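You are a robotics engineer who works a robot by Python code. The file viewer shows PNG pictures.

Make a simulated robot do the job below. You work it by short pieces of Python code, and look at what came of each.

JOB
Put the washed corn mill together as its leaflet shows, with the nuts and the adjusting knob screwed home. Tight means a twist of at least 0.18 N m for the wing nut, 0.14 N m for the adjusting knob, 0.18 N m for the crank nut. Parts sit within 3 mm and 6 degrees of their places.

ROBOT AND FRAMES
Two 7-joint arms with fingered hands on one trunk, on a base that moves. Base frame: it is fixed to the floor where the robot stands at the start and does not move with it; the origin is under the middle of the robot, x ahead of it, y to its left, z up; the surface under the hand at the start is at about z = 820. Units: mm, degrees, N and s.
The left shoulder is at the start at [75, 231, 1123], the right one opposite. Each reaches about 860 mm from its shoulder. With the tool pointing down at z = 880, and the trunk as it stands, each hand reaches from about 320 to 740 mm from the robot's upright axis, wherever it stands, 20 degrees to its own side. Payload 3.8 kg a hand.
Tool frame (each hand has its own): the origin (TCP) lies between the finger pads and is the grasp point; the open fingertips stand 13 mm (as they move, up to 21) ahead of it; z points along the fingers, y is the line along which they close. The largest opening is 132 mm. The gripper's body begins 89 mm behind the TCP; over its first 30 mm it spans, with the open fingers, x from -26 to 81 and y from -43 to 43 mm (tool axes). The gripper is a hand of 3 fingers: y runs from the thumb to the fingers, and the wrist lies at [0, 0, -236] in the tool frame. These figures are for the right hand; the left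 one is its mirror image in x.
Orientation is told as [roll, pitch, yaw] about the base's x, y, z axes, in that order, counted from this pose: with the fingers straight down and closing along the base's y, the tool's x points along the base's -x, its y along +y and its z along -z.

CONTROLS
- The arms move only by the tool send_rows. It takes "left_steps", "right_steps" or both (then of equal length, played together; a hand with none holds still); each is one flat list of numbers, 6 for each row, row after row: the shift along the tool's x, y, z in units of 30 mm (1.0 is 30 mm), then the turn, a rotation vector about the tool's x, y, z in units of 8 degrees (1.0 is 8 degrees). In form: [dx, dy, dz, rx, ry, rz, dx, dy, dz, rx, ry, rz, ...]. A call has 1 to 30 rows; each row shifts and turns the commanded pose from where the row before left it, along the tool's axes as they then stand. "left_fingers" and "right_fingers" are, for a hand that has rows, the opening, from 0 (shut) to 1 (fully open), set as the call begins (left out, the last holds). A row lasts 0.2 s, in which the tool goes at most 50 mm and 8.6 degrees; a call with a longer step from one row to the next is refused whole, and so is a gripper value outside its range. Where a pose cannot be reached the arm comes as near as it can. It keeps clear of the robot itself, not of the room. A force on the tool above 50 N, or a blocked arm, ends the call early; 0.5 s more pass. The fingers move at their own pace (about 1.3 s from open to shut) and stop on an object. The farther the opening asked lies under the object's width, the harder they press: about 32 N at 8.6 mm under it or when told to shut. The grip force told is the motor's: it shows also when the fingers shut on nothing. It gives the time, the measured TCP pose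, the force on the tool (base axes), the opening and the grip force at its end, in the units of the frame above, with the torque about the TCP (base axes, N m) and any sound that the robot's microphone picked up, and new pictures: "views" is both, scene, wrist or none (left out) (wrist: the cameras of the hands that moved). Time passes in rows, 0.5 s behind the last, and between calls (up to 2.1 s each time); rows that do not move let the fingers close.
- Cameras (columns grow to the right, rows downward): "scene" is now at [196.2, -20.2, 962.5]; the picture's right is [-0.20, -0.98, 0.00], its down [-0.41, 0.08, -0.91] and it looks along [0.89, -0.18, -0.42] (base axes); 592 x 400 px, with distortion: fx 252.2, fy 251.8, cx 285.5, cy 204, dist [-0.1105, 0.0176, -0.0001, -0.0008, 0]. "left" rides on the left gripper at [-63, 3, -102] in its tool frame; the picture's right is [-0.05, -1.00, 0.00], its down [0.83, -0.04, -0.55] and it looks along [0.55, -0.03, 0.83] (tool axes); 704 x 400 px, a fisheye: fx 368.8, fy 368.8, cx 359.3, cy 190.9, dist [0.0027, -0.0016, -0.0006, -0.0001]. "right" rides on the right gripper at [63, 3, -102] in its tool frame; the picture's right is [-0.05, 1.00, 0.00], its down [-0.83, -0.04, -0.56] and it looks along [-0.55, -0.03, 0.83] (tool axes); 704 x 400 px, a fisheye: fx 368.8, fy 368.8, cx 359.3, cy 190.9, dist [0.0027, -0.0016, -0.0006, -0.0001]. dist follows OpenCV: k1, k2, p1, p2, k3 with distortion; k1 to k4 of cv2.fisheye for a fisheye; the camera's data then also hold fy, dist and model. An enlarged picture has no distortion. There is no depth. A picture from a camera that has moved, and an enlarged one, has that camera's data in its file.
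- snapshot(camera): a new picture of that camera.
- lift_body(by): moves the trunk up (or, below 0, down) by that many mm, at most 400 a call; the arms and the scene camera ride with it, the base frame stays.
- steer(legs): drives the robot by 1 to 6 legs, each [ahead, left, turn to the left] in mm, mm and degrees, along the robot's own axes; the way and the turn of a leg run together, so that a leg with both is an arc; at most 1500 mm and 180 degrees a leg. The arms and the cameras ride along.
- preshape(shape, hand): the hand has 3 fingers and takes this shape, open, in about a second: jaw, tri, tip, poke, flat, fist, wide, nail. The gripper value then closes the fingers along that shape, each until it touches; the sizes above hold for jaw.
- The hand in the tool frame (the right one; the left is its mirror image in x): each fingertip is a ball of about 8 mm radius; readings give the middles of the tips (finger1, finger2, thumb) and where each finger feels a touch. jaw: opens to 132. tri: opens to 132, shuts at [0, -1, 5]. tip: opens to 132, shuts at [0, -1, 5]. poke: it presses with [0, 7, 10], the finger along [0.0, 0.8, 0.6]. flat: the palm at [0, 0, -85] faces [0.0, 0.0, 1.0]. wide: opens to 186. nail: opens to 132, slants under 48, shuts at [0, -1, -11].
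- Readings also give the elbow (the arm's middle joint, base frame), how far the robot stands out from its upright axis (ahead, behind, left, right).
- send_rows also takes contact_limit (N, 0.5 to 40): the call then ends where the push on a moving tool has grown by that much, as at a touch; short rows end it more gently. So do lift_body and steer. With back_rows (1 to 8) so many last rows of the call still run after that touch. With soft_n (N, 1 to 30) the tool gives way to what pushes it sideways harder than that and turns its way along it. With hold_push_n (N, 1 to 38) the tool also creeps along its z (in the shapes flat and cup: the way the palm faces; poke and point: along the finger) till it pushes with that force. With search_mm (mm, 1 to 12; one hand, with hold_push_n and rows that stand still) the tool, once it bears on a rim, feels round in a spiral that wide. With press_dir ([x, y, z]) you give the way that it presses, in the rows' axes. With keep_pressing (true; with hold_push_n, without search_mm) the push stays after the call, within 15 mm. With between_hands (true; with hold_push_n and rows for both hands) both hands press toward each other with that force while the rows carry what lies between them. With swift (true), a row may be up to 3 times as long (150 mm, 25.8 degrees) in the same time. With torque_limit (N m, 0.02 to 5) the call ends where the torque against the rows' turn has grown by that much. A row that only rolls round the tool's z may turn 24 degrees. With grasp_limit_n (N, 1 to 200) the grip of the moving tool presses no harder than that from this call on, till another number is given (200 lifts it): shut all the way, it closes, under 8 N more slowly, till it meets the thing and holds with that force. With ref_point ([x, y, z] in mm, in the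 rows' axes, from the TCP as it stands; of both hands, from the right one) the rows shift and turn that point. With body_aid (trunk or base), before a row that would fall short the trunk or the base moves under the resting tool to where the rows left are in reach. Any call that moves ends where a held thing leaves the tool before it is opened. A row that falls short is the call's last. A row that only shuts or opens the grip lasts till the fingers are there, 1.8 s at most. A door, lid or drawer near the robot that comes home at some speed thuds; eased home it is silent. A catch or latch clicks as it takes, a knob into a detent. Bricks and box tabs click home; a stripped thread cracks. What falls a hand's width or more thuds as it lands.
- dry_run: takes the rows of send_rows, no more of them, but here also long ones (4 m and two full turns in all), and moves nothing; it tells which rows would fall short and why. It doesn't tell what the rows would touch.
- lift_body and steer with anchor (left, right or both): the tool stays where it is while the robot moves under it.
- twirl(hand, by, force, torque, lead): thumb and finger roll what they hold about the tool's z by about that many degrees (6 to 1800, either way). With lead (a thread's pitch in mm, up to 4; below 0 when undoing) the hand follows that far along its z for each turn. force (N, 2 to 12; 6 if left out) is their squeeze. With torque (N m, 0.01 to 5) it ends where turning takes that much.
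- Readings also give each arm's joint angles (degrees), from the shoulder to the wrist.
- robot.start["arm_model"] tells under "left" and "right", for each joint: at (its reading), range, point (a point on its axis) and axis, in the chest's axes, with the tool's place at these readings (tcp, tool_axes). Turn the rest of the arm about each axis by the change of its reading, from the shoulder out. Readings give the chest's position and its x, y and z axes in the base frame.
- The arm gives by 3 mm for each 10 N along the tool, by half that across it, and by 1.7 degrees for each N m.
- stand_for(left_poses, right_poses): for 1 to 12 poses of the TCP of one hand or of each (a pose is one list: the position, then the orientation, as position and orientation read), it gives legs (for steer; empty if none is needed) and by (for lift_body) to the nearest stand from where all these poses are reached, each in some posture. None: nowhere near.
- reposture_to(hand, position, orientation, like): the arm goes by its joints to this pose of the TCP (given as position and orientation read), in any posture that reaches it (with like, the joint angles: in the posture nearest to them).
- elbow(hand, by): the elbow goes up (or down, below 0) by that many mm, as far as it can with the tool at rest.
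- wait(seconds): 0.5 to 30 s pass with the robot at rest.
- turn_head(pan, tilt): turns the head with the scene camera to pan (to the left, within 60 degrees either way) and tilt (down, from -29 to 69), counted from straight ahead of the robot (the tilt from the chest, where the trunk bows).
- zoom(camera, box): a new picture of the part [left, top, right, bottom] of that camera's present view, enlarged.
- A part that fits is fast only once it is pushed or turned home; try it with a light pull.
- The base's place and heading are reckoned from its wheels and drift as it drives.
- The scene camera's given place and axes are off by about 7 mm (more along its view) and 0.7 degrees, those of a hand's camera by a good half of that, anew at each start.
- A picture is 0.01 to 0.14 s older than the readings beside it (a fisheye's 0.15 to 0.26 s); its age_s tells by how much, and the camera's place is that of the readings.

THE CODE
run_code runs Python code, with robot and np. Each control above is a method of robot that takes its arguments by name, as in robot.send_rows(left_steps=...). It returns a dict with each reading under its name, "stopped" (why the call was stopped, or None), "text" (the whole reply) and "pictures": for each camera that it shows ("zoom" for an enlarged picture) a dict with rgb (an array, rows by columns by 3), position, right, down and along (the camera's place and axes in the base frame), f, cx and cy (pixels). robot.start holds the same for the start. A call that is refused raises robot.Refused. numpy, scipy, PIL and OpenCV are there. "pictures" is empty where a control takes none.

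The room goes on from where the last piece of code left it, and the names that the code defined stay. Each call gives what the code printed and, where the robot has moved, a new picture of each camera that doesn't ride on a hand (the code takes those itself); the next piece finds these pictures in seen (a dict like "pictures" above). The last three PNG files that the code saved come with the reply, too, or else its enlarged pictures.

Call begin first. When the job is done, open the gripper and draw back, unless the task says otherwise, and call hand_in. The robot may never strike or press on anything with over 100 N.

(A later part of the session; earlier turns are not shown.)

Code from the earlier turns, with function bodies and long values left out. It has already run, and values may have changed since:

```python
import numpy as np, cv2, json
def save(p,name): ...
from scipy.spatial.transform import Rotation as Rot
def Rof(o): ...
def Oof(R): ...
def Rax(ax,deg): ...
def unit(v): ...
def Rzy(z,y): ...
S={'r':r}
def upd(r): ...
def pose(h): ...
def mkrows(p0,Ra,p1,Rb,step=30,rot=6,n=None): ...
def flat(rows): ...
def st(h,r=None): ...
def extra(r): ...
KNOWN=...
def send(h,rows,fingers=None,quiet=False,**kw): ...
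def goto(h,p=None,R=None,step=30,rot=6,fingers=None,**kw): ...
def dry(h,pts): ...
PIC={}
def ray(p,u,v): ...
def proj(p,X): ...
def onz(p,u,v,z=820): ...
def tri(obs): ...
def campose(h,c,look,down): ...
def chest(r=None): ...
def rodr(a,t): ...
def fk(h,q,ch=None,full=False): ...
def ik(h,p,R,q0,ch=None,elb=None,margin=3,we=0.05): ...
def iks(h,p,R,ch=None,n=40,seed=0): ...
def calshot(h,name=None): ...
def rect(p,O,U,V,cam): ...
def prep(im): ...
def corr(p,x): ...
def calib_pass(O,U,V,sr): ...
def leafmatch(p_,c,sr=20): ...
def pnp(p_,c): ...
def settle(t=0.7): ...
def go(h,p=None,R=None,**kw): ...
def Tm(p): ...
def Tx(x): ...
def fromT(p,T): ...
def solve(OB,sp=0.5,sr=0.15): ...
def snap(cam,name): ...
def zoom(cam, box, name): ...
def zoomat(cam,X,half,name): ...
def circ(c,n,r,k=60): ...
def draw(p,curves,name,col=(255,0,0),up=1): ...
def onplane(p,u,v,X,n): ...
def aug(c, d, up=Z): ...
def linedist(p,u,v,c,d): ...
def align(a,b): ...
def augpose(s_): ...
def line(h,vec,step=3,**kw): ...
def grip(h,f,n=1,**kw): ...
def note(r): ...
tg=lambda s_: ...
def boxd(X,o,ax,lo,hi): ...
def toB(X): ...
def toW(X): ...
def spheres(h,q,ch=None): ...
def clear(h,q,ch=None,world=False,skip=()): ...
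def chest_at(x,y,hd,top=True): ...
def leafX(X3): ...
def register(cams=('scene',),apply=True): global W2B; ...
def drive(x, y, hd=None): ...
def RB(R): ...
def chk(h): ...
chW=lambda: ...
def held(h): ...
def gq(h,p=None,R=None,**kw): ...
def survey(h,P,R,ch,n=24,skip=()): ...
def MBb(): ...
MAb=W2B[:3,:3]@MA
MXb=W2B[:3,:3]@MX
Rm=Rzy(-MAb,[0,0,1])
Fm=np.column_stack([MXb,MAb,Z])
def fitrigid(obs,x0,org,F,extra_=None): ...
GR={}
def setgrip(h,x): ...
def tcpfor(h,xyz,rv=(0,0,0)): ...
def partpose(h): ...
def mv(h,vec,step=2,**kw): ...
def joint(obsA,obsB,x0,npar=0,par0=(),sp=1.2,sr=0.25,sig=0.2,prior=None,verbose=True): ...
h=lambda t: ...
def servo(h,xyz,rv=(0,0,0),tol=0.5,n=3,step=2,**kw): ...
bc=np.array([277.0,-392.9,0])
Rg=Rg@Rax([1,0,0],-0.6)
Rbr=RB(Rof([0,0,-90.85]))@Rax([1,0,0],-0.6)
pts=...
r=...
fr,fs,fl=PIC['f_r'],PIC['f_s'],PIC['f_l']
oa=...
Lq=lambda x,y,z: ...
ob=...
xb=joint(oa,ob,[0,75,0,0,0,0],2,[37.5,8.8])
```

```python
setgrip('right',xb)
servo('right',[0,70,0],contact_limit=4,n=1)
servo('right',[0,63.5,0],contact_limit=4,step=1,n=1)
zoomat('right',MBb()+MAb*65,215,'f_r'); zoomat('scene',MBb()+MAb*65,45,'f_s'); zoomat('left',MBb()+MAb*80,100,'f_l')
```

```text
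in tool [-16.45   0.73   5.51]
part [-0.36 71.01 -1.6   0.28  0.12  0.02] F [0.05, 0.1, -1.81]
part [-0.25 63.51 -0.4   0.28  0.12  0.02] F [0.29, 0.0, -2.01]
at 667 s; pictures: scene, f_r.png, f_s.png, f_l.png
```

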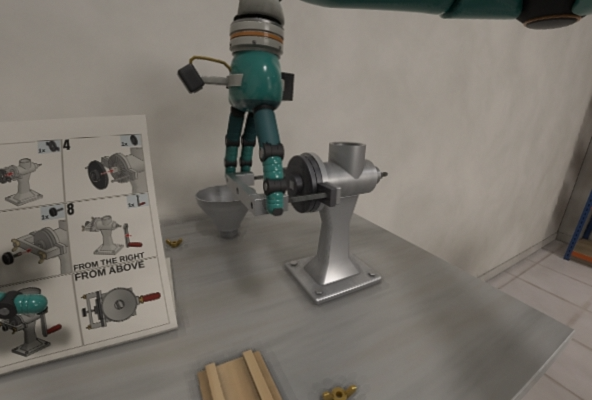

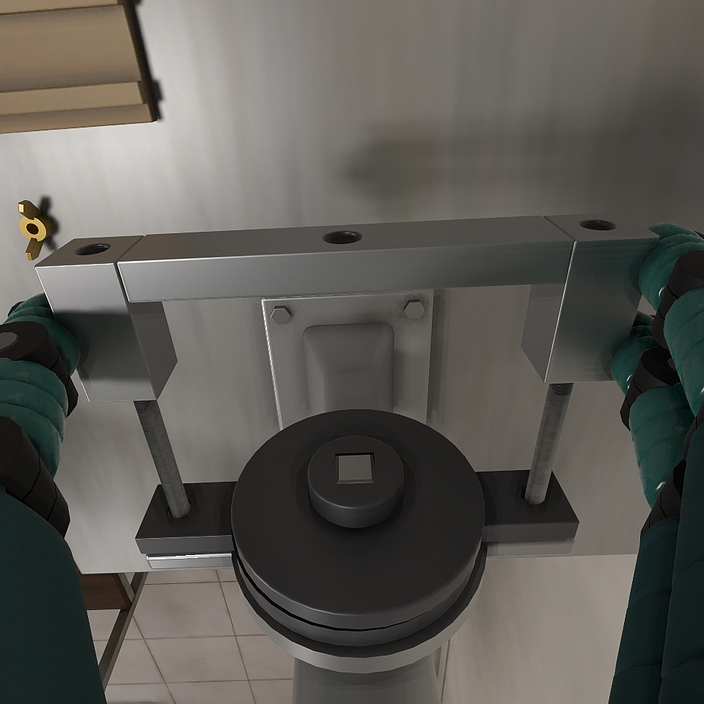

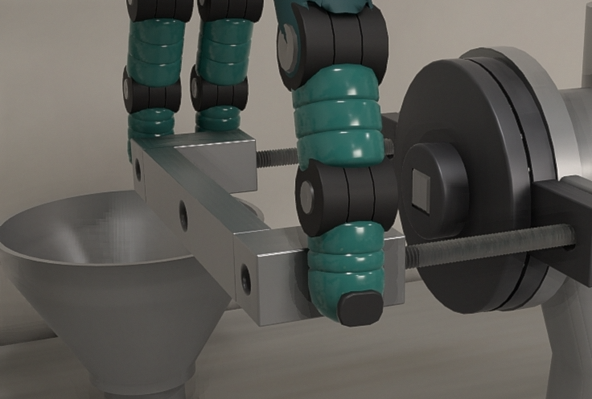

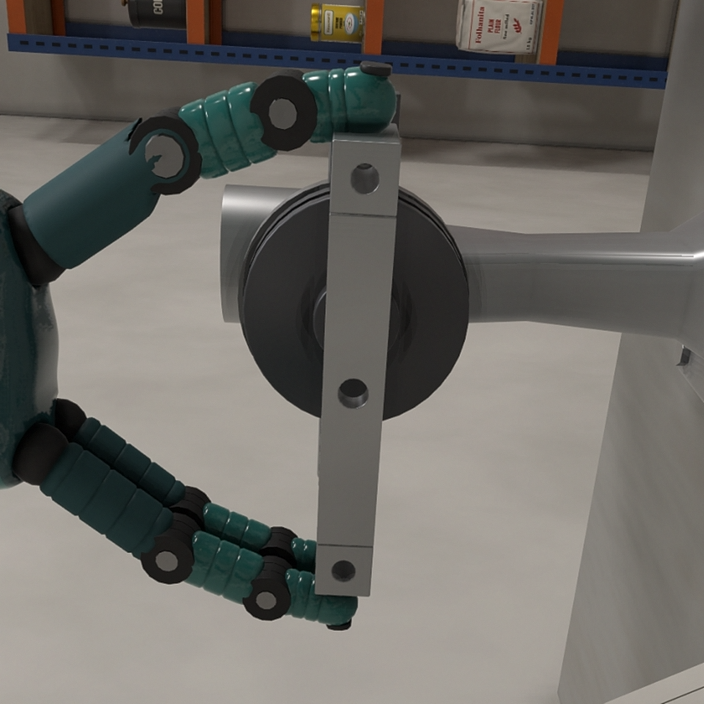

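```python
r=mv('right',-MAb*13,step=1,contact_limit=4)
if not r['stopped']: r=mv('right',-MAb*20,step=1.5,contact_limit=5)
if not r['stopped']: r=mv('right',-MAb*16,step=1.5,contact_limit=5)
zoomat('right',MBb()+MAb*35,215,'f_r'); zoomat('scene',MBb()+MAb*35,45,'f_s')
```

```text
right done F [0.2, 0.0, -3.3] -> [-0.16, 0.18, -3.08] T [0.01, 0.07, 0.01] w 130.4 g 19.8 part [-0.04 50.53  0.13 -0.52 -0.08  0.01]
   right done F [0.0, -0.7, -2.9] -> [-0.1, 0.79, -3.62] T [-0.02, 0.07, 0.02] w 129.8 g 19.6 part [ 0.25 32.53  1.63 -0.52 -0.08  0.11]
   right done F [0.0, 0.7, -3.5] -> [-0.08, 0.56, -4.31] T [0.04, 0.12, 0.02] w 129.8 g 19.9 part [ 0.11 14.52  0.23 -0.52 -0.08  0.11]
at 678 s; pictures: scene, f_r.png, f_s.png
```

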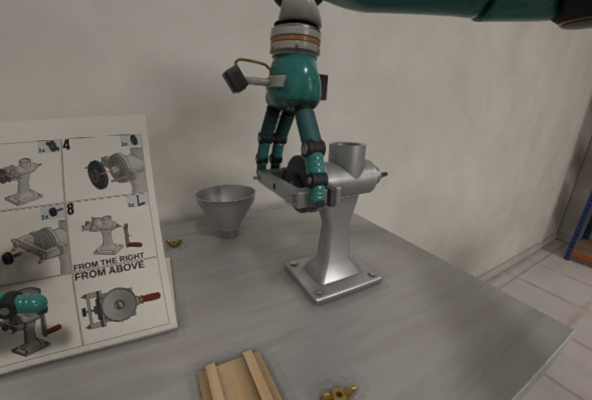

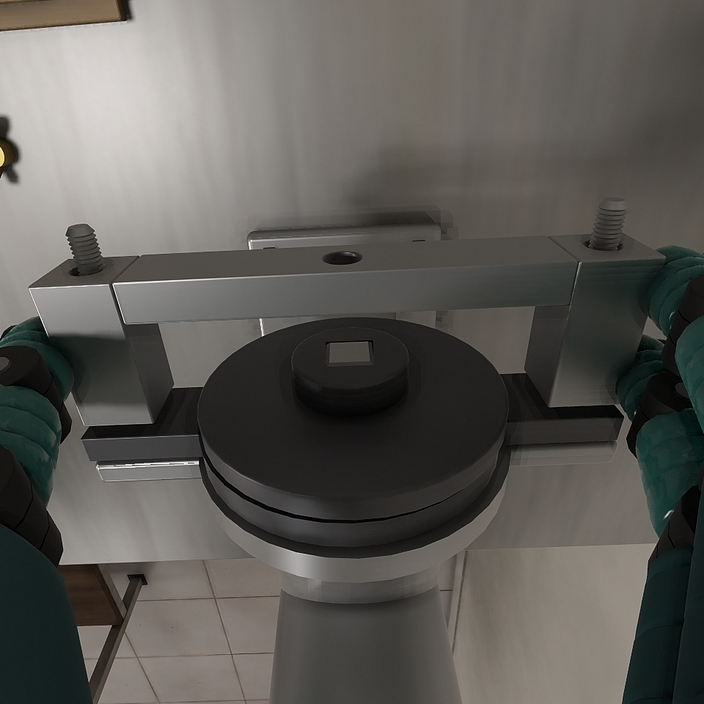

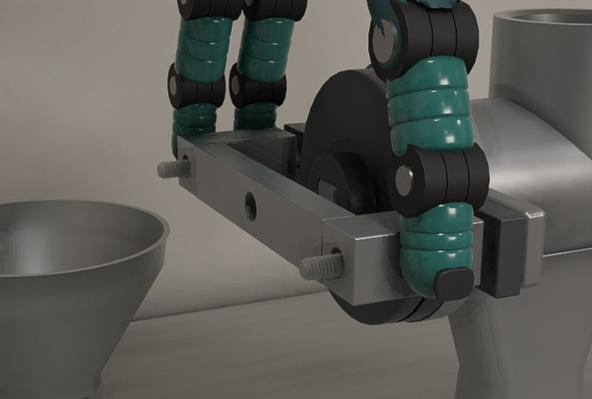

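```python
r=mv('right',-MAb*12+[0,0,-0.5],step=0.7,contact_limit=6)
zoomat('scene',MBb()+MAb*35,45,'f_s0')
grip('right',0.82); settle(); GR.pop('right')
mv('right',[0,0,40],step=6)
zoomat('right',MBb()+MAb*30,170,'f_r'); zoomat('scene',MBb()+MAb*35,45,'f_s')
```

```text
right stop F [0.5, 3.3, -2.9] -> [0.68, 2.64, -3.18] T [-0.01, 0.12, 0.07] w 129.8 g 20.0 part [ 0.18 10.54  0.6  -0.41 -0.18  0.1 ]
   right done F [-0.2, 0.4, -0.5] -> [-0.13, 0.18, -0.33] T [-0.01, 0.0, -0.03] w 148.7 g 0.1 part [485.8, -273.3, 1037.7]
at 686 s; pictures: scene, f_s0.png, f_r.png, f_s.png
```

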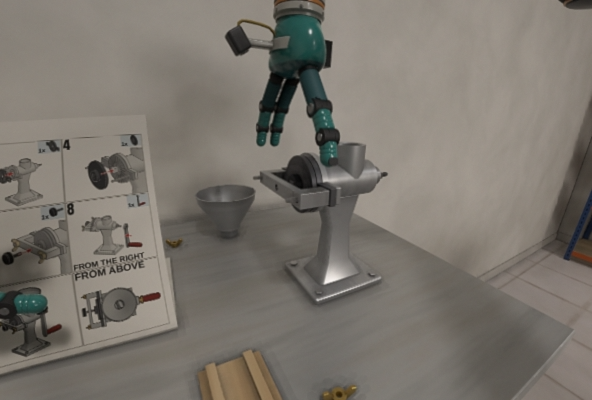

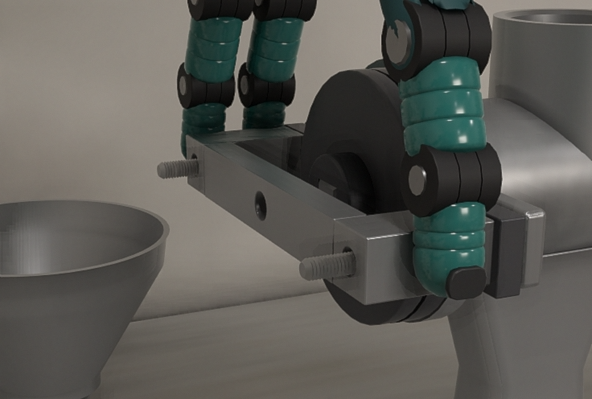

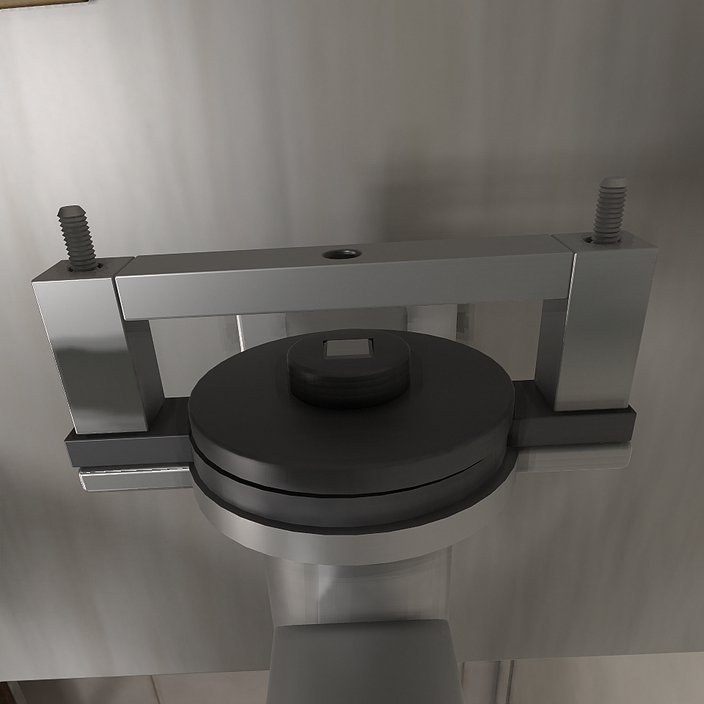

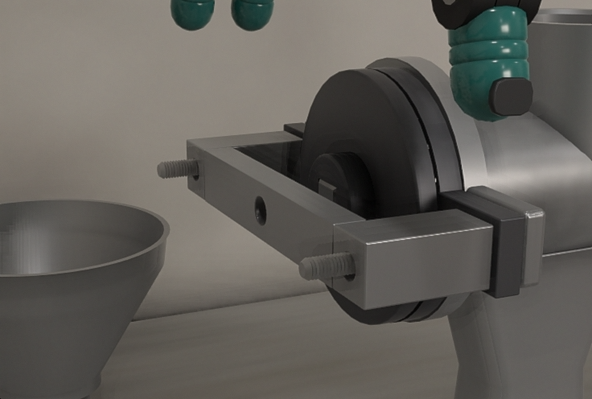

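```python
gq('right',[420,-230,1060],Rof([0,0,-60]),step=15)
upd(robot.preshape(shape='jaw',hand='right'))
gq('right',[340,-237,960],Rof([0,0,0]),step=15); gq('right',[320,-237,890],Rof([0,0,0]),step=10,contact_limit=6)
WN=toB([305,-236,828])
zoomat('right',WN,60,'w1')
upd(robot.turn_head(pan=-45,tilt=55)); settle(); zoomat('scene',WN,25,'w_s')
gq('right',[290,-237,890],Rof([0,0,0]),step=10,contact_limit=6); zoomat('right',WN,60,'w2')
```

```text
at 700 s; pictures: scene, w1.png, w_s.png, w2.png
```

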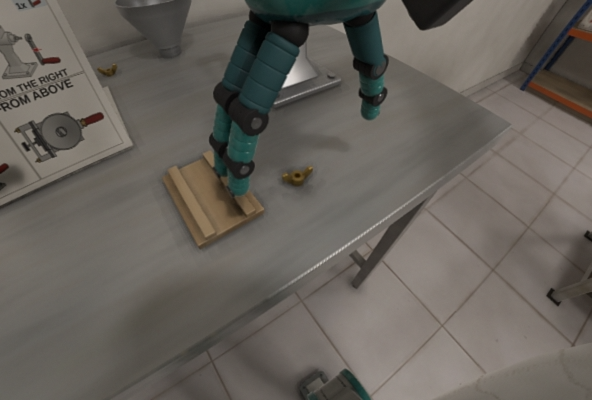

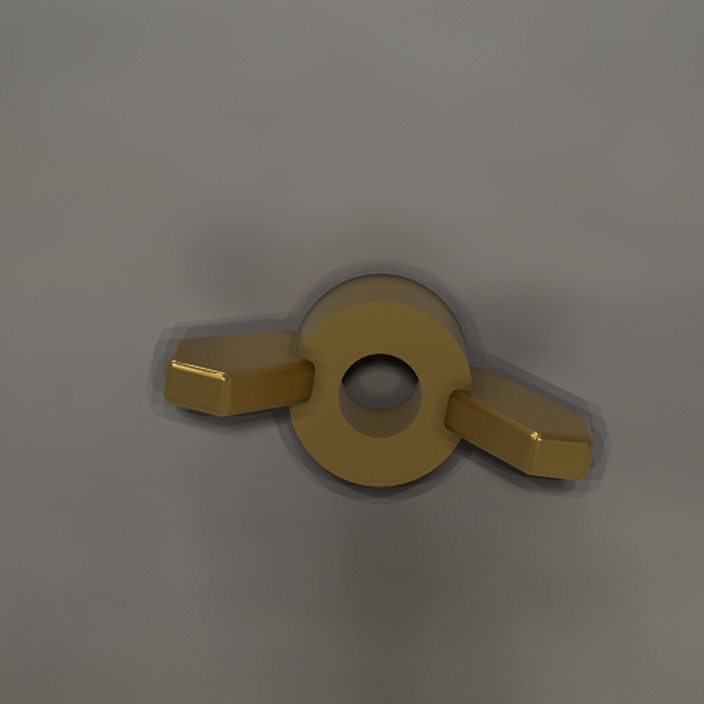

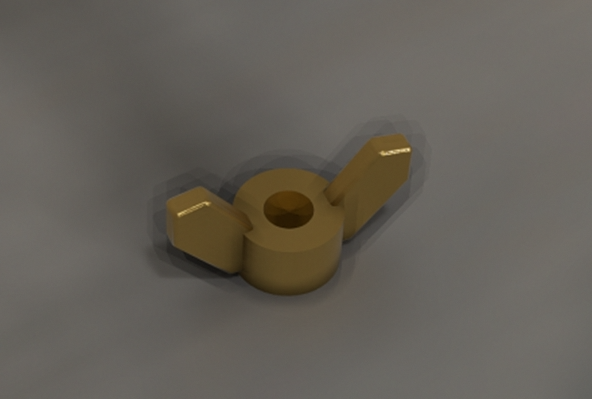

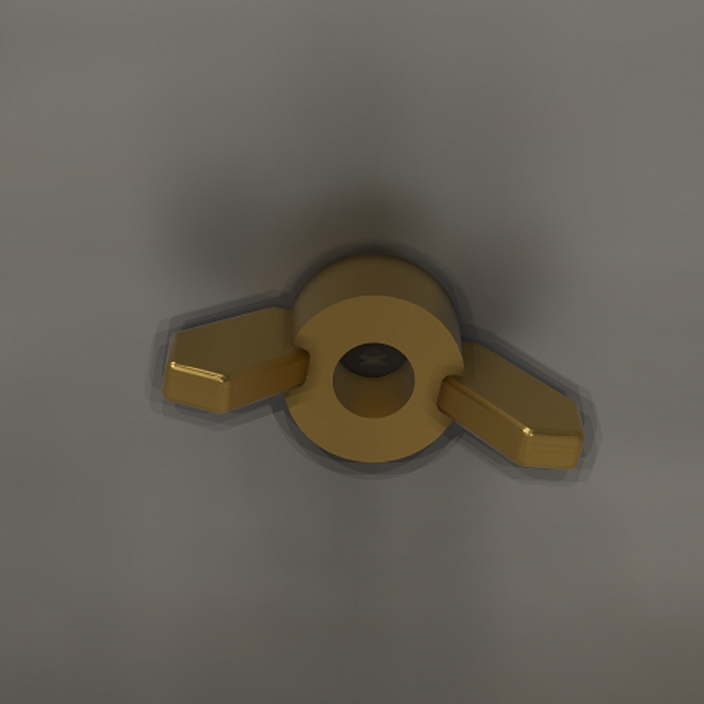

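```python
w1,w2,ws=PIC['w1'],PIC['w2'],PIC['w_s']
c=tri([(w1,380,395),(w2,374,381),(ws,289,209)]); print(c)
a=tri([(w1,198,395),(w2,196,394),(ws,392,143)]); b=tri([(w1,560,460),(w2,552,451),(ws,186,200)]); print(a,b)
zt=c[0][2]
print('hub',np.linalg.norm(onz(w1,380,301,zt)-onz(w1,380,487,zt)),'hole',np.linalg.norm(onz(w1,339,395,zt)-onz(w1,421,395,zt)))
zw=a[0][2]
print([onz(w1,u,v,zw) for u,v in[(165,385),(232,398),(590,462),(532,456),(200,368),(196,412)]])
print('hub bottom',onz(w1,380,274,820),onz(w1,380,301,zt))
dw=b[0]-a[0]; print(np.degrees(np.arctan2(dw[1],dw[0])))
```

```text
(array([ 307.29, -236.54,  827.29]), [0.79, 0.62, 1.39])
(array([ 304.49, -250.87,  834.06]), [0.94, 0.74, 1.67]) (array([ 310.89, -222.31,  834.74]), [0.84, 0.46, 1.29])
hub 15.25124520310744 hole 6.752501951526
[array([ 304.37, -252.85,  834.06]), array([ 305.64, -247.68,  834.06]), array([ 312.16, -219.4 ,  834.06]), array([ 311.44, -224.05,  834.06]), array([ 303.19, -249.97,  834.06]), array([ 306.61, -250.62,  834.06])]
hub bottom [ 300.07 -235.7   820.  ] [ 300.46 -235.73  827.29]
77.37307721257625
at 700 s; pictures: none, as the robot has not moved
```

```python
wc=np.array([307.0,-236.3,820]); wa=77.4
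pts=[([330,-330,1000],Rof([0,0,30])),([380,-360,1110],Rof([0,0,80])),(toB([484,-350,1100]),Rof([0,0,90]))]
r=dry('right',pts)
if 'every row' in r['text']:
    for p_,R_ in pts: gq('right',p_,R_,step=15,rot=5)
Rg=Rof([0,0,wa])
pts=[([400,-60,980],Rax([1,0,0],-45)@Rof([0,0,180])),([360,-160,940],Rof([0,0,160])),([320,-230,900],Rof([0,0,110])),(wc+[0,0,60],Rg),(wc+[0,0,5],Rg)]
r=dry('left',pts)
if 'every row' in r['text']:
    for p_,R_ in pts[:4]: gq('left',p_,R_,step=12,rot=5)
    chk('left')
```

```text
every row is in reach
right fingertips at the last pose, as now bent (base frame): [[411.0, -364.0, 1097.0], [411.0, -340.0, 1097.0], [560.0, -352.0, 1099.0]]
every row is in reach
left fingertips at the last pose, as now bent (base frame): [[238.0, -209.0, 820.0], [233.0, -232.0, 820.0], [381.0, -253.0, 821.0]]
  q [101.2, 7.6, -88.1, 88.7, -89.3, 74.6, 89.2] elbow [332.8, 47.9, 1193.0] clear (71.1, 'ears', 'wrist')
at 722 s; pictures: scene
```

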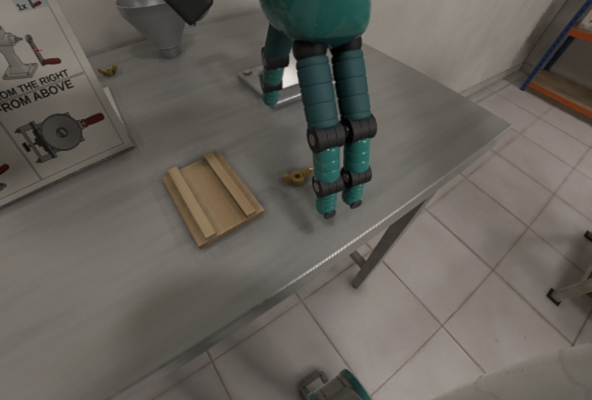

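```python
upd(robot.preshape(shape='nail',hand='left')); grip('left',0.21); settle(); print(S['r']['left_gripper_width'],S['r']['left_fingertips'])
gq('left',wc+[0,0,28],Rg,step=6,contact_limit=4); st('left')
zoomat('left',wc+[0,0,8],80,'w3'); zoomat('scene',wc+[0,0,15],40,'w_s')
```

```text
27.4 [[-12.6, 20.9, -10.9], [11.3, 21.6, -10.9], [-0.4, -23.1, -11.3]]
left p [307.9, -236.3, 849.6] o [-0.2, 0.0, 77.2] F [0.2, -0.5, -1.2] T [-0.02, 0.0, 0.0] w 27.4 g 0.2 | stop: None
at 729 s; pictures: scene, w3.png, w_s.png
```

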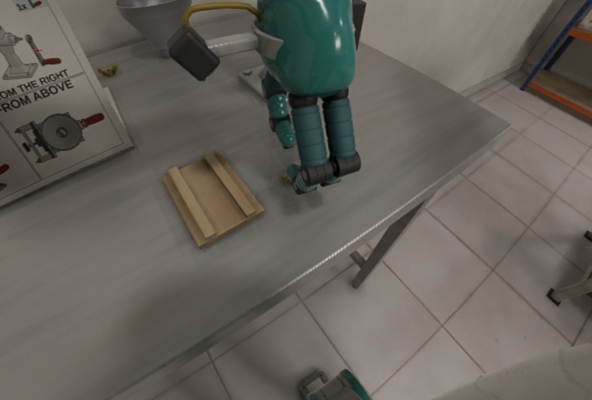

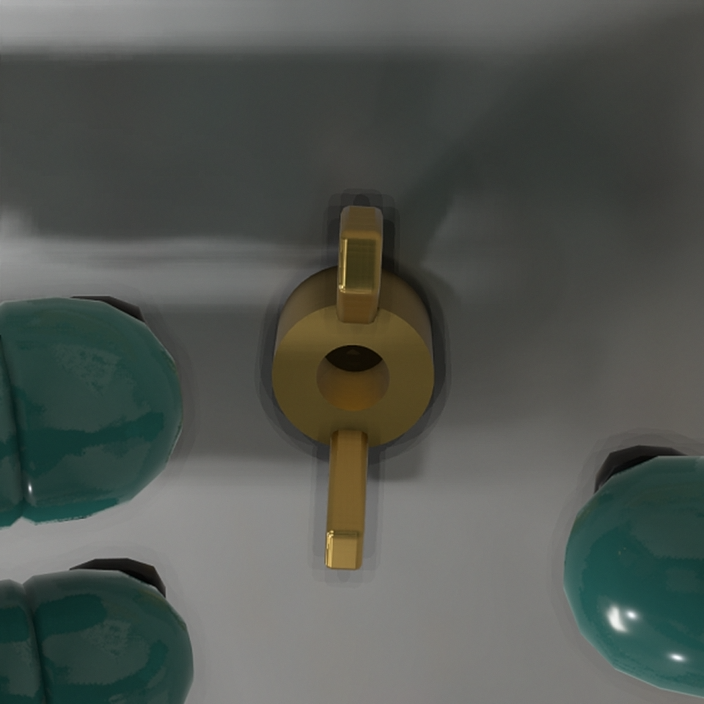

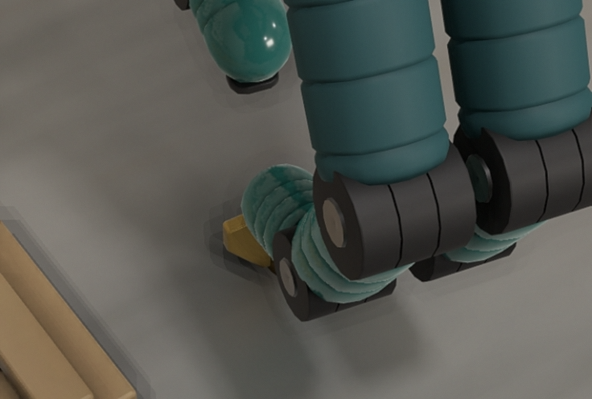

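```python
w3=PIC['w3']; c=onz(w3,353,378,827.2); a=onz(w3,360,262,834.5); b=onz(w3,343,551,834.5); print(c,a,b,(a+b)/2,np.degrees(np.arctan2(*(a-b)[[1,0]])))
P,R=pose('left'); print(R.T@(c-P))
wa=np.degrees(np.arctan2(*(a-b)[[1,0]])); Rg=Rof([0,0,wa])@Rax([1,0,0],-0.3)
gq('left',np.r_[c[:2],835],Rg,step=3,contact_limit=4); st('left')
gq('left',np.r_[c[:2],826],Rg,step=2,contact_limit=4); st('left')
r=upd(robot.send_rows(left_steps=[0.]*6*10,hold_push_n=3)); st('left'); print(r.get('left_touch'),r['left_fingertips'])
zoomat('left',c,80,'w3')
```

```text
[ 306.41 -238.    827.2 ] [ 309.87 -223.68  834.5 ] [ 302.83 -252.23  834.5 ] [ 306.35 -237.95  834.5 ] 76.14922645156707
[ 1.99  1.16 22.4 ]
left p [305.7, -236.4, 835.0] o [0.3, -0.2, 76.3] F [-0.3, -0.1, 0.2] T [0.02, -0.02, -0.03] w 27.4 g 0.0 | stop: None
left p [305.3, -238.4, 826.6] o [0.5, 0.3, 76.2] F [0.1, -1.1, -0.3] T [0.04, -0.02, -0.02] w 27.4 g 0.1 | stop: None
left p [305.4, -238.2, 815.6] o [0.4, 0.3, 76.3] F [0.5, 0.1, 3.5] T [-0.05, -0.06, 0.06] w 28.0 g 0.0 | stop: None
[[-14.2, 17.2, -3.1], [6.8, 17.7, -2.8], [-0.7, -23.1, -3.2]] [[-12.6, 20.9, -10.9], [11.3, 21.6, -10.9], [-0.4, -23.1, -11.3]]
at 735 s; pictures: scene, w3.png
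```

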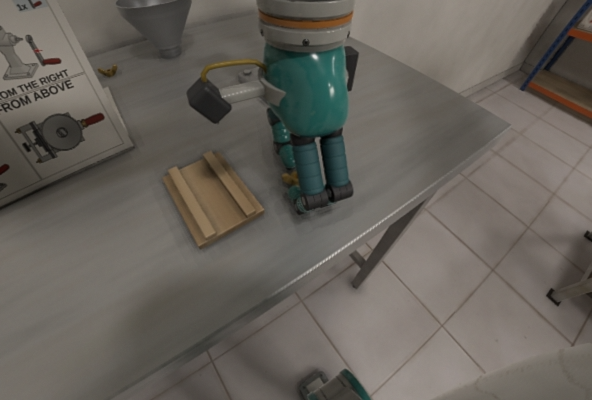

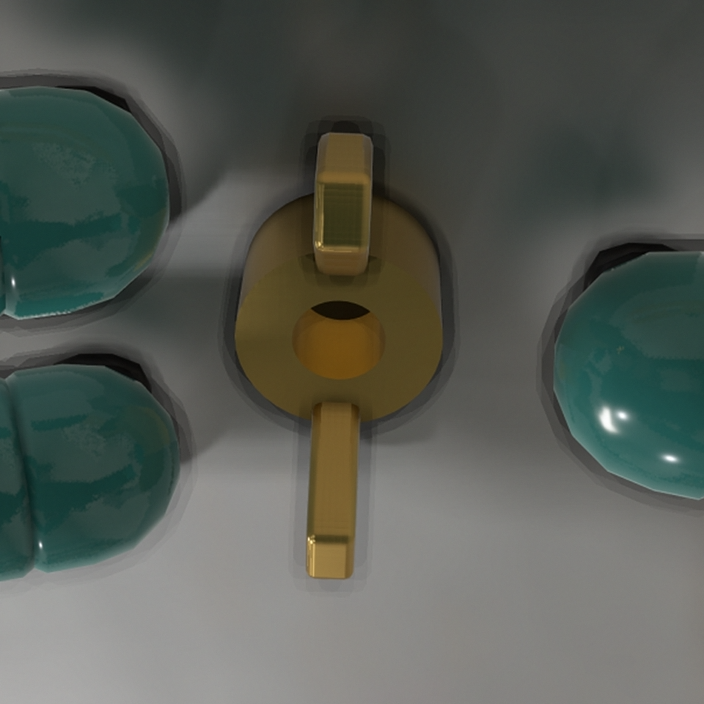

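```python
r=grip('left',0.0,n=8,grasp_limit_n=6,hold_push_n=3); r=settle(1.5); st('left'); note(r); print(r['left_fingertips'])
zoom('left',[270,90,450,270],'w3')
mv('left',[0,0,24],step=6); held('left'); print(S['r']['left_fingertips'])
zoom('left',[270,90,450,270],'w4'); zoomat('scene',pose('left')[0]+[0,0,10],35,'w_s')
```

```text
>> left_touch: [[-10.2, 7.0, -8.4], [8.9, 3.0, -11.3], [-2.7, -7.0, -12.0]]
left p [305.0, -237.9, 817.5] o [0.5, 0.2, 76.2] F [-0.6, 0.2, 1.7] T [0.0, 0.0, -0.01] w 6.0 g 3.9 | stop: None
   >> left_touch: [[-10.4, 6.8, -8.7], [8.9, 2.7, -10.7], [-1.7, -6.9, -11.5]]
[[-11.9, 9.5, -11.5], [12.1, 7.5, -10.8], [0.2, -14.5, -11.9]]
   left done F [0.2, 0.6, 0.4] -> [0.11, 0.05, -0.17] T [-0.01, 0.0, 0.01] w 5.1 g 4.9 part [306.0, -238.3, 840.8]
   held [306.0, -238.3, 840.8] [0.11, 0.05, -0.17] 5.1 4.9 [[-9.1, 4.5, -10.0], [8.8, 2.0, -10.0], [-2.4, -7.3, -11.9]]
[[-11.9, 9.5, -11.5], [12.3, 8.0, -9.7], [0.2, -14.5, -11.9]]
at 741 s; pictures: scene, w3.png, w4.png, w_s.png
```

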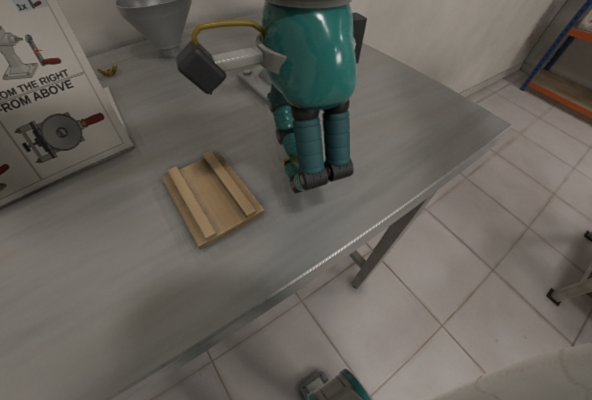

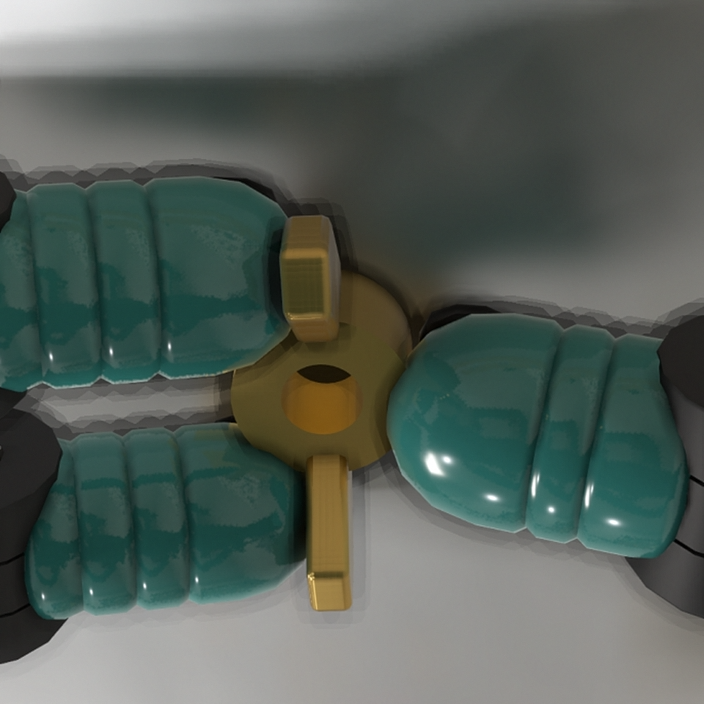

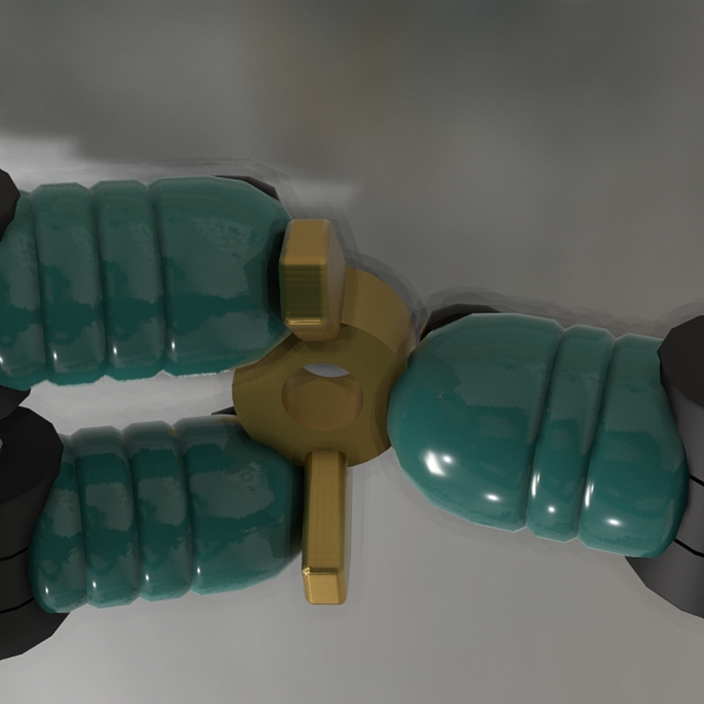

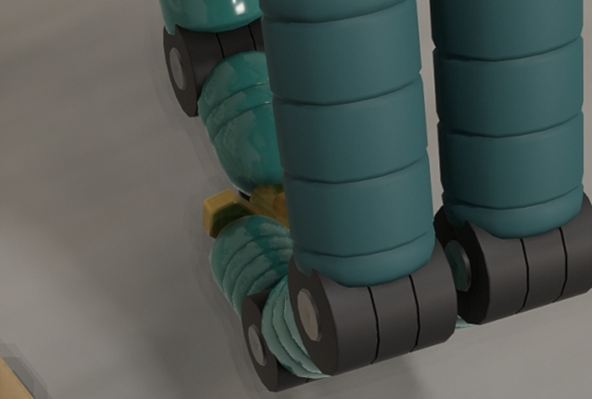

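```python
ST1=lambda: MBb()-MXb*58
pts=[([320,-200,920],Rof([0,0,120])),([370,-120,950],Rof([0,0,175])),([390,-110,980],Rax([1,0,0],-45)@Rof([0,0,180])),([420,-160,990],Rm),(ST1()+MAb*85,Rm)]
r=dry('left',pts)
if 'every row' in r['text']:
    for p_,R_ in pts:
        r=gq('left',p_,R_,step=10,rot=4); held('left')
        if r['stopped'] or S['r']['left_gripper_width']<2: break
chk('left')
upd(robot.turn_head(pan=-25,tilt=20)); settle()
zoomat('right',ST1()+MAb*75,60,'f_r'); zoomat('scene',ST1()+MAb*72,35,'f_s'); zoom('left',[270,70,450,250],'f_l')
```

```text
every row is in reach
left fingertips at the last pose, as now bent (base frame): [[416.0, -202.0, 1000.0], [440.0, -203.0, 998.0], [428.0, -201.0, 976.0]]
   held [320.9, -202.2, 920.1] [0.04, 0.12, -0.13] 4.9 6.0 [[-8.2, 5.0, -10.2], [8.8, 2.4, -10.4], [-1.9, -6.6, -12.2]]
   held [368.9, -118.4, 948.5] [-0.07, -0.22, -0.28] 4.9 6.1 [[-9.0, 4.5, -9.7], [9.1, 2.1, -11.1], [-1.9, -7.5, -12.2]]
   held [389.9, -109.9, 978.5] [0.25, 0.05, -0.14] 4.0 6.4 [[-10.4, 4.3, -11.4], [9.7, 2.8, -11.5], [-2.1, -7.6, -12.4]]
   held [420.1, -160.8, 991.9] [0.14, -0.01, -0.28] 4.0 6.4 [[-10.2, 4.4, -10.7], [9.5, 1.5, -10.3], [-2.2, -7.0, -11.6]]
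   held [428.7, -212.8, 989.2] [0.15, -0.11, -0.17] 4.0 5.7 [[-9.8, 4.5, -11.0], [9.5, 1.1, -10.7], [-2.1, -7.1, -12.2]]
  q [51.7, 32.7, -53.8, 91.5, -38.9, 32.3, 93.7] elbow [254.9, 267.8, 997.1] clear (69.3, 'leaf', 'fore')
at 759 s; pictures: scene, f_r.png, f_s.png, f_l.png
```

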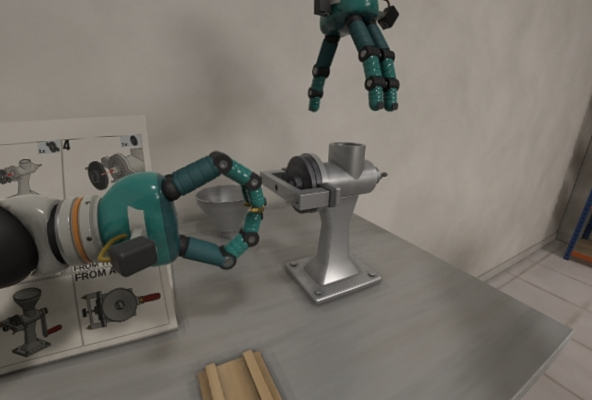

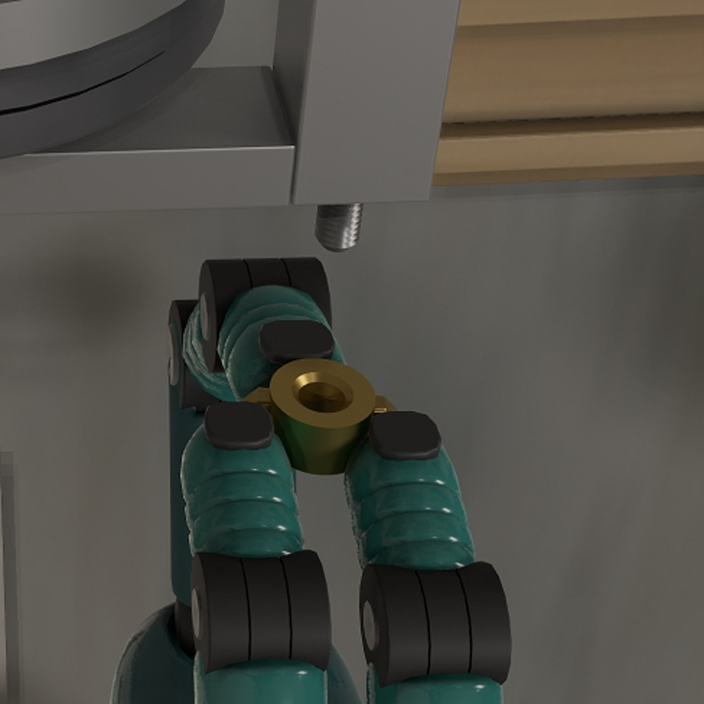

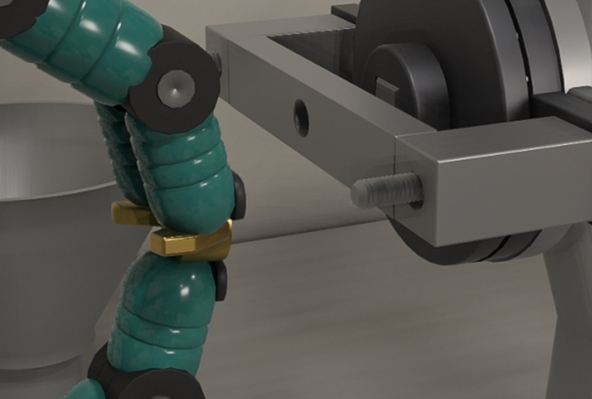

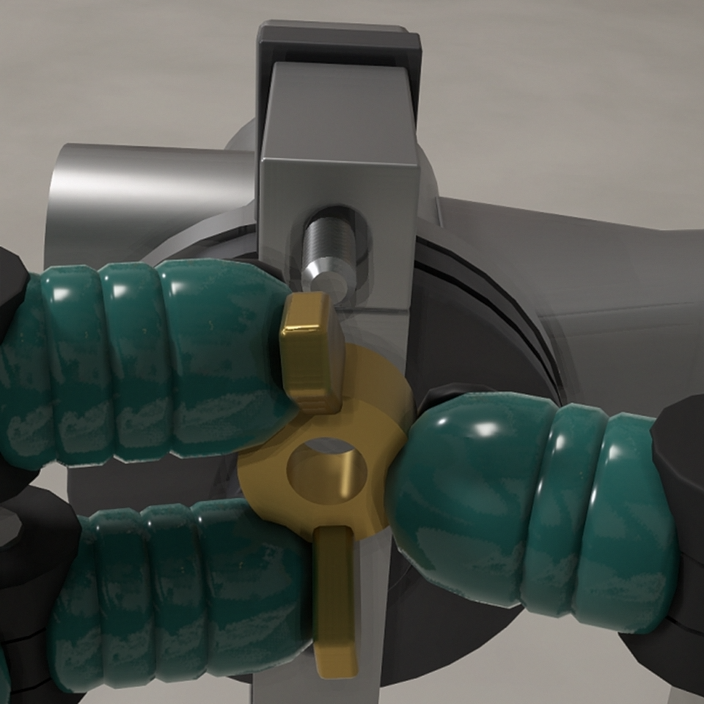

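```python
fr,fs,fl=PIC['f_r'],PIC['f_s'],PIC['f_l']
oa=[(fr,[-58,60,0],336.5,243),(fr,('s',3,-58,0),316,215),(fr,('s',3,-58,0),362,215),(fs,[-58,60,0],357,194),(fs,('s',3,-58,0),405,174),(fs,('s',3,-58,0),405,204),(fl,[-58,60,0],328,284),(fl,('s',3,-58,0),305,235),(fl,('s',3,-58,0),355,235)]
ob=[(fr,[0,0,0],322,393.5)]+[(fr,('c',0,7.5),u,v) for u,v in[(270,388),(375.5,401),(320,359),(326,428)]]+[(fr,lambda t:('c',t[0],7.5),326,473)]
ob+=[(fl,lambda t:[0,t[0],0],327,470),(fl,lambda t:('c',t[0],7.5),238,460),(fl,('c',0,7.5),375,350),(fl,('c',0,7.5),408,385),(fl,lambda t:[-14.5,t[1],0],303,349),(fl,lambda t:[14.5,t[1],0],337,661),
     (fs,lambda t:[-14.5,t[1],0],155,243),(fs,lambda t:[14.5,t[1],0],115,212)]
xb=joint(oa,ob,[-58,90,0,10,0,0],2,[7.2,14.5])
```

```text
pose [-59.1   88.94  -0.61   3.22   7.36  -0.88] sd [0.2  0.4  0.25 0.93 0.43 0.64] par [ 8.44 15.77]
res [0.22 0.02 0.09 0.24 0.23 0.08 0.06 0.22 0.09 0.06 0.1  0.04 0.04 0.1
 0.08 0.13 0.12 0.03 0.28 0.63 0.06 0.3  0.1 ]
cams [[ 0.03  0.14 -0.86 -0.14  0.02  0.05]
 [ 0.14 -0.17  0.58  0.12 -0.16 -0.22]
 [-0.18  1.08  0.08  0.08 -0.04 -0.04]]
at 759 s; pictures: none, as the robot has not moved
```

```python
# keep the nut's own roll: build its frame from the axis only
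def axisonly(x):
    Rr=Rot.from_rotvec(np.radians(x[3:6])).as_matrix(); y=np.array(x,float).copy(); y[3:6]=Rot.from_matrix(align([0,1,0],Rr[:,1])).as_rotvec(degrees=True); return y
setgrip('left',axisonly(xb))
grip('left',0.0,grasp_limit_n=9); settle(1); held('left'); zoom('left',[270,70,450,250],'f_l2')
# turning: positive angle = tightening = about -y of the mill
def turnrows(h,deg,adv=0,step=8):
    P,R=pose(h); c=GR[h][0]; ax=GR[h][1][:,1]*-1; n=int(np.ceil(abs(deg)/step)); Rs=Rax(ax,deg/n)
    d=c-Rs@c+ax*adv/n; return [list(d/30)+list(ax*deg/n/8)]*n
servo('left',[-58,75,0],n=1,contact_limit=4)
send('left',turnrows('left',-64),quiet=True); settle(); print(partpose('left')); chk('left')
servo('left',[-58,64,0],(0,64,0),n=1,step=1,contact_limit=3)
zoomat('right',ST1()+MAb*62,50,'f_r'); zoomat('scene',ST1()+MAb*62,30,'f_s'); zoom('left',[270,70,450,250],'f_l')
```

```text
in tool [-1.24  0.77 -4.46]
   >> left_touch: [[-10.0, 3.7, -10.1], [9.7, 1.5, -9.9], [-1.1, -6.6, -12.3]]
   held [428.7, -212.8, 989.2] [-0.17, 0.41, 0.16] 3.6 8.8 [[-10.0, 4.6, -9.9], [9.2, 1.8, -9.3], [-2.1, -6.4, -11.3]]
part [-58.92  76.25   0.25   0.16  -0.11   0.21] F [0.06, 0.08, -0.09]
[-58.22  77.25   1.3   -0.23  63.89   0.18]
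  q [58.2, 35.8, -65.4, 93.9, -14.7, 21.8, 138.2] elbow [279.3, 272.1, 1027.7] clear (80.7, 'leaf', 'fore')
part [-58.61  63.14  -0.4   -0.23  63.89   0.18] F [0.22, 0.41, -0.04]
at 771 s; pictures: scene, f_r.png, f_s.png, f_l.png
```

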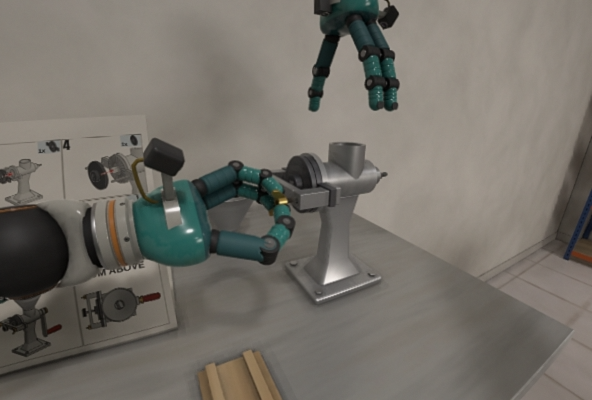

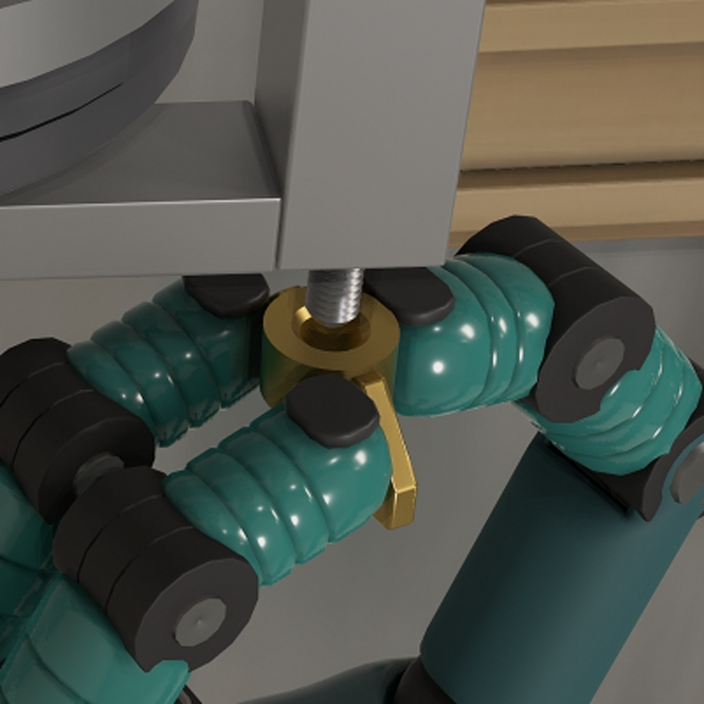

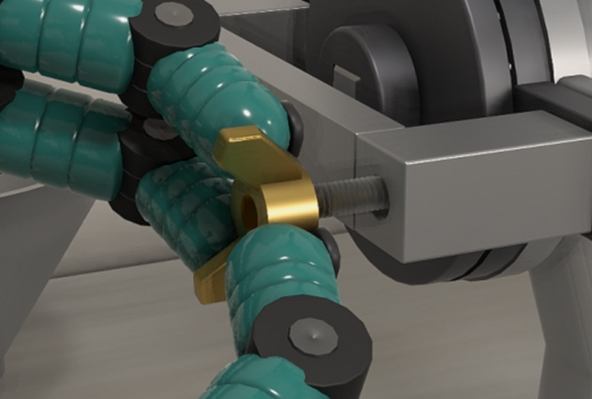

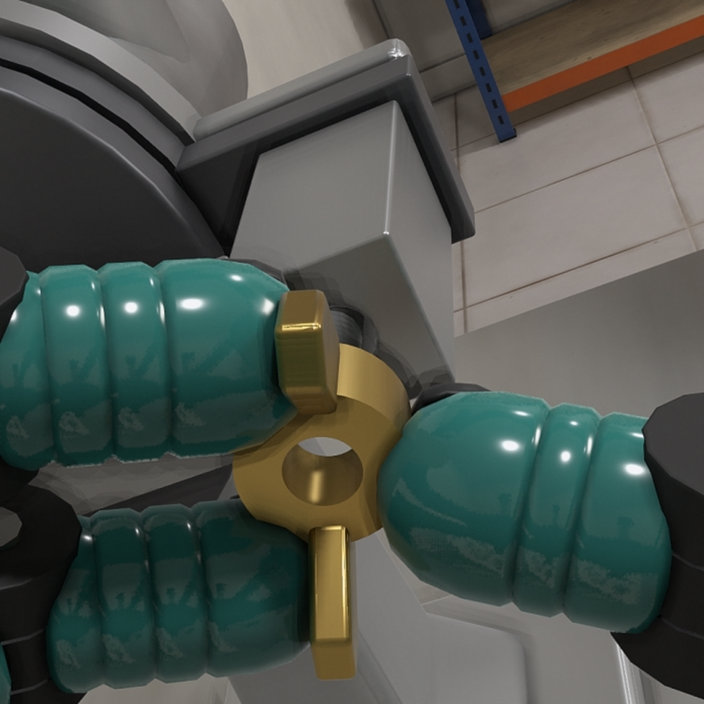

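```python
def rep(h,r=None):
    r=r or S['r']; pp=partpose(h); Rp=(pose(h)[1]@GR[h][1]); ax=Fm.T@Rp[:,1]
    print('  pos',pp[:3],'tilt',np.degrees(ax[[0,2]]).round(1),'F',r.get(h+'_mean force',r[h+'_force']),'T',r[h+'_ft_torque'],'w',r[h+'_gripper_width'],'g',r[h+'_grip_force'],'j7',r[h+'_joint angles'][4:], r['stopped'] or '')
    for l in r['text'].split('\n'):
        if not any(l.split(':')[0]==x for x in KNOWN) and '_touch' not in l and 'mean force' not in l and 'joints allow' not in l and not l.startswith('stopped'): print('   >>',l)
r=mv('left',-MAb*6,step=0.5,contact_limit=2.5)
r=upd(robot.send_rows(left_steps=[0.]*6*8,hold_push_n=3)); rep('left')
zoomat('right',ST1()+MAb*62,50,'f_r'); zoomat('scene',ST1()+MAb*62,30,'f_s'); zoom('left',[270,70,450,250],'f_l')
```

```text
left done F [-1.1, 0.3, 0.6] -> [-0.47, -0.14, 0.01] T [0.01, -0.01, -0.01] w 3.4 g 8.7 part [-57.55  58.25  -1.6   -0.23  63.79   0.18]
  pos [-58.33  51.84  -0.58] tilt [-0.1  0.1] F [-0.82, 1.07, 0.27] T [-0.02, -0.04, -0.01] w 3.8 g 8.9 j7 [-14.4, 20.1, 138.2]
at 776 s; pictures: scene, f_r.png, f_s.png, f_l.png
```

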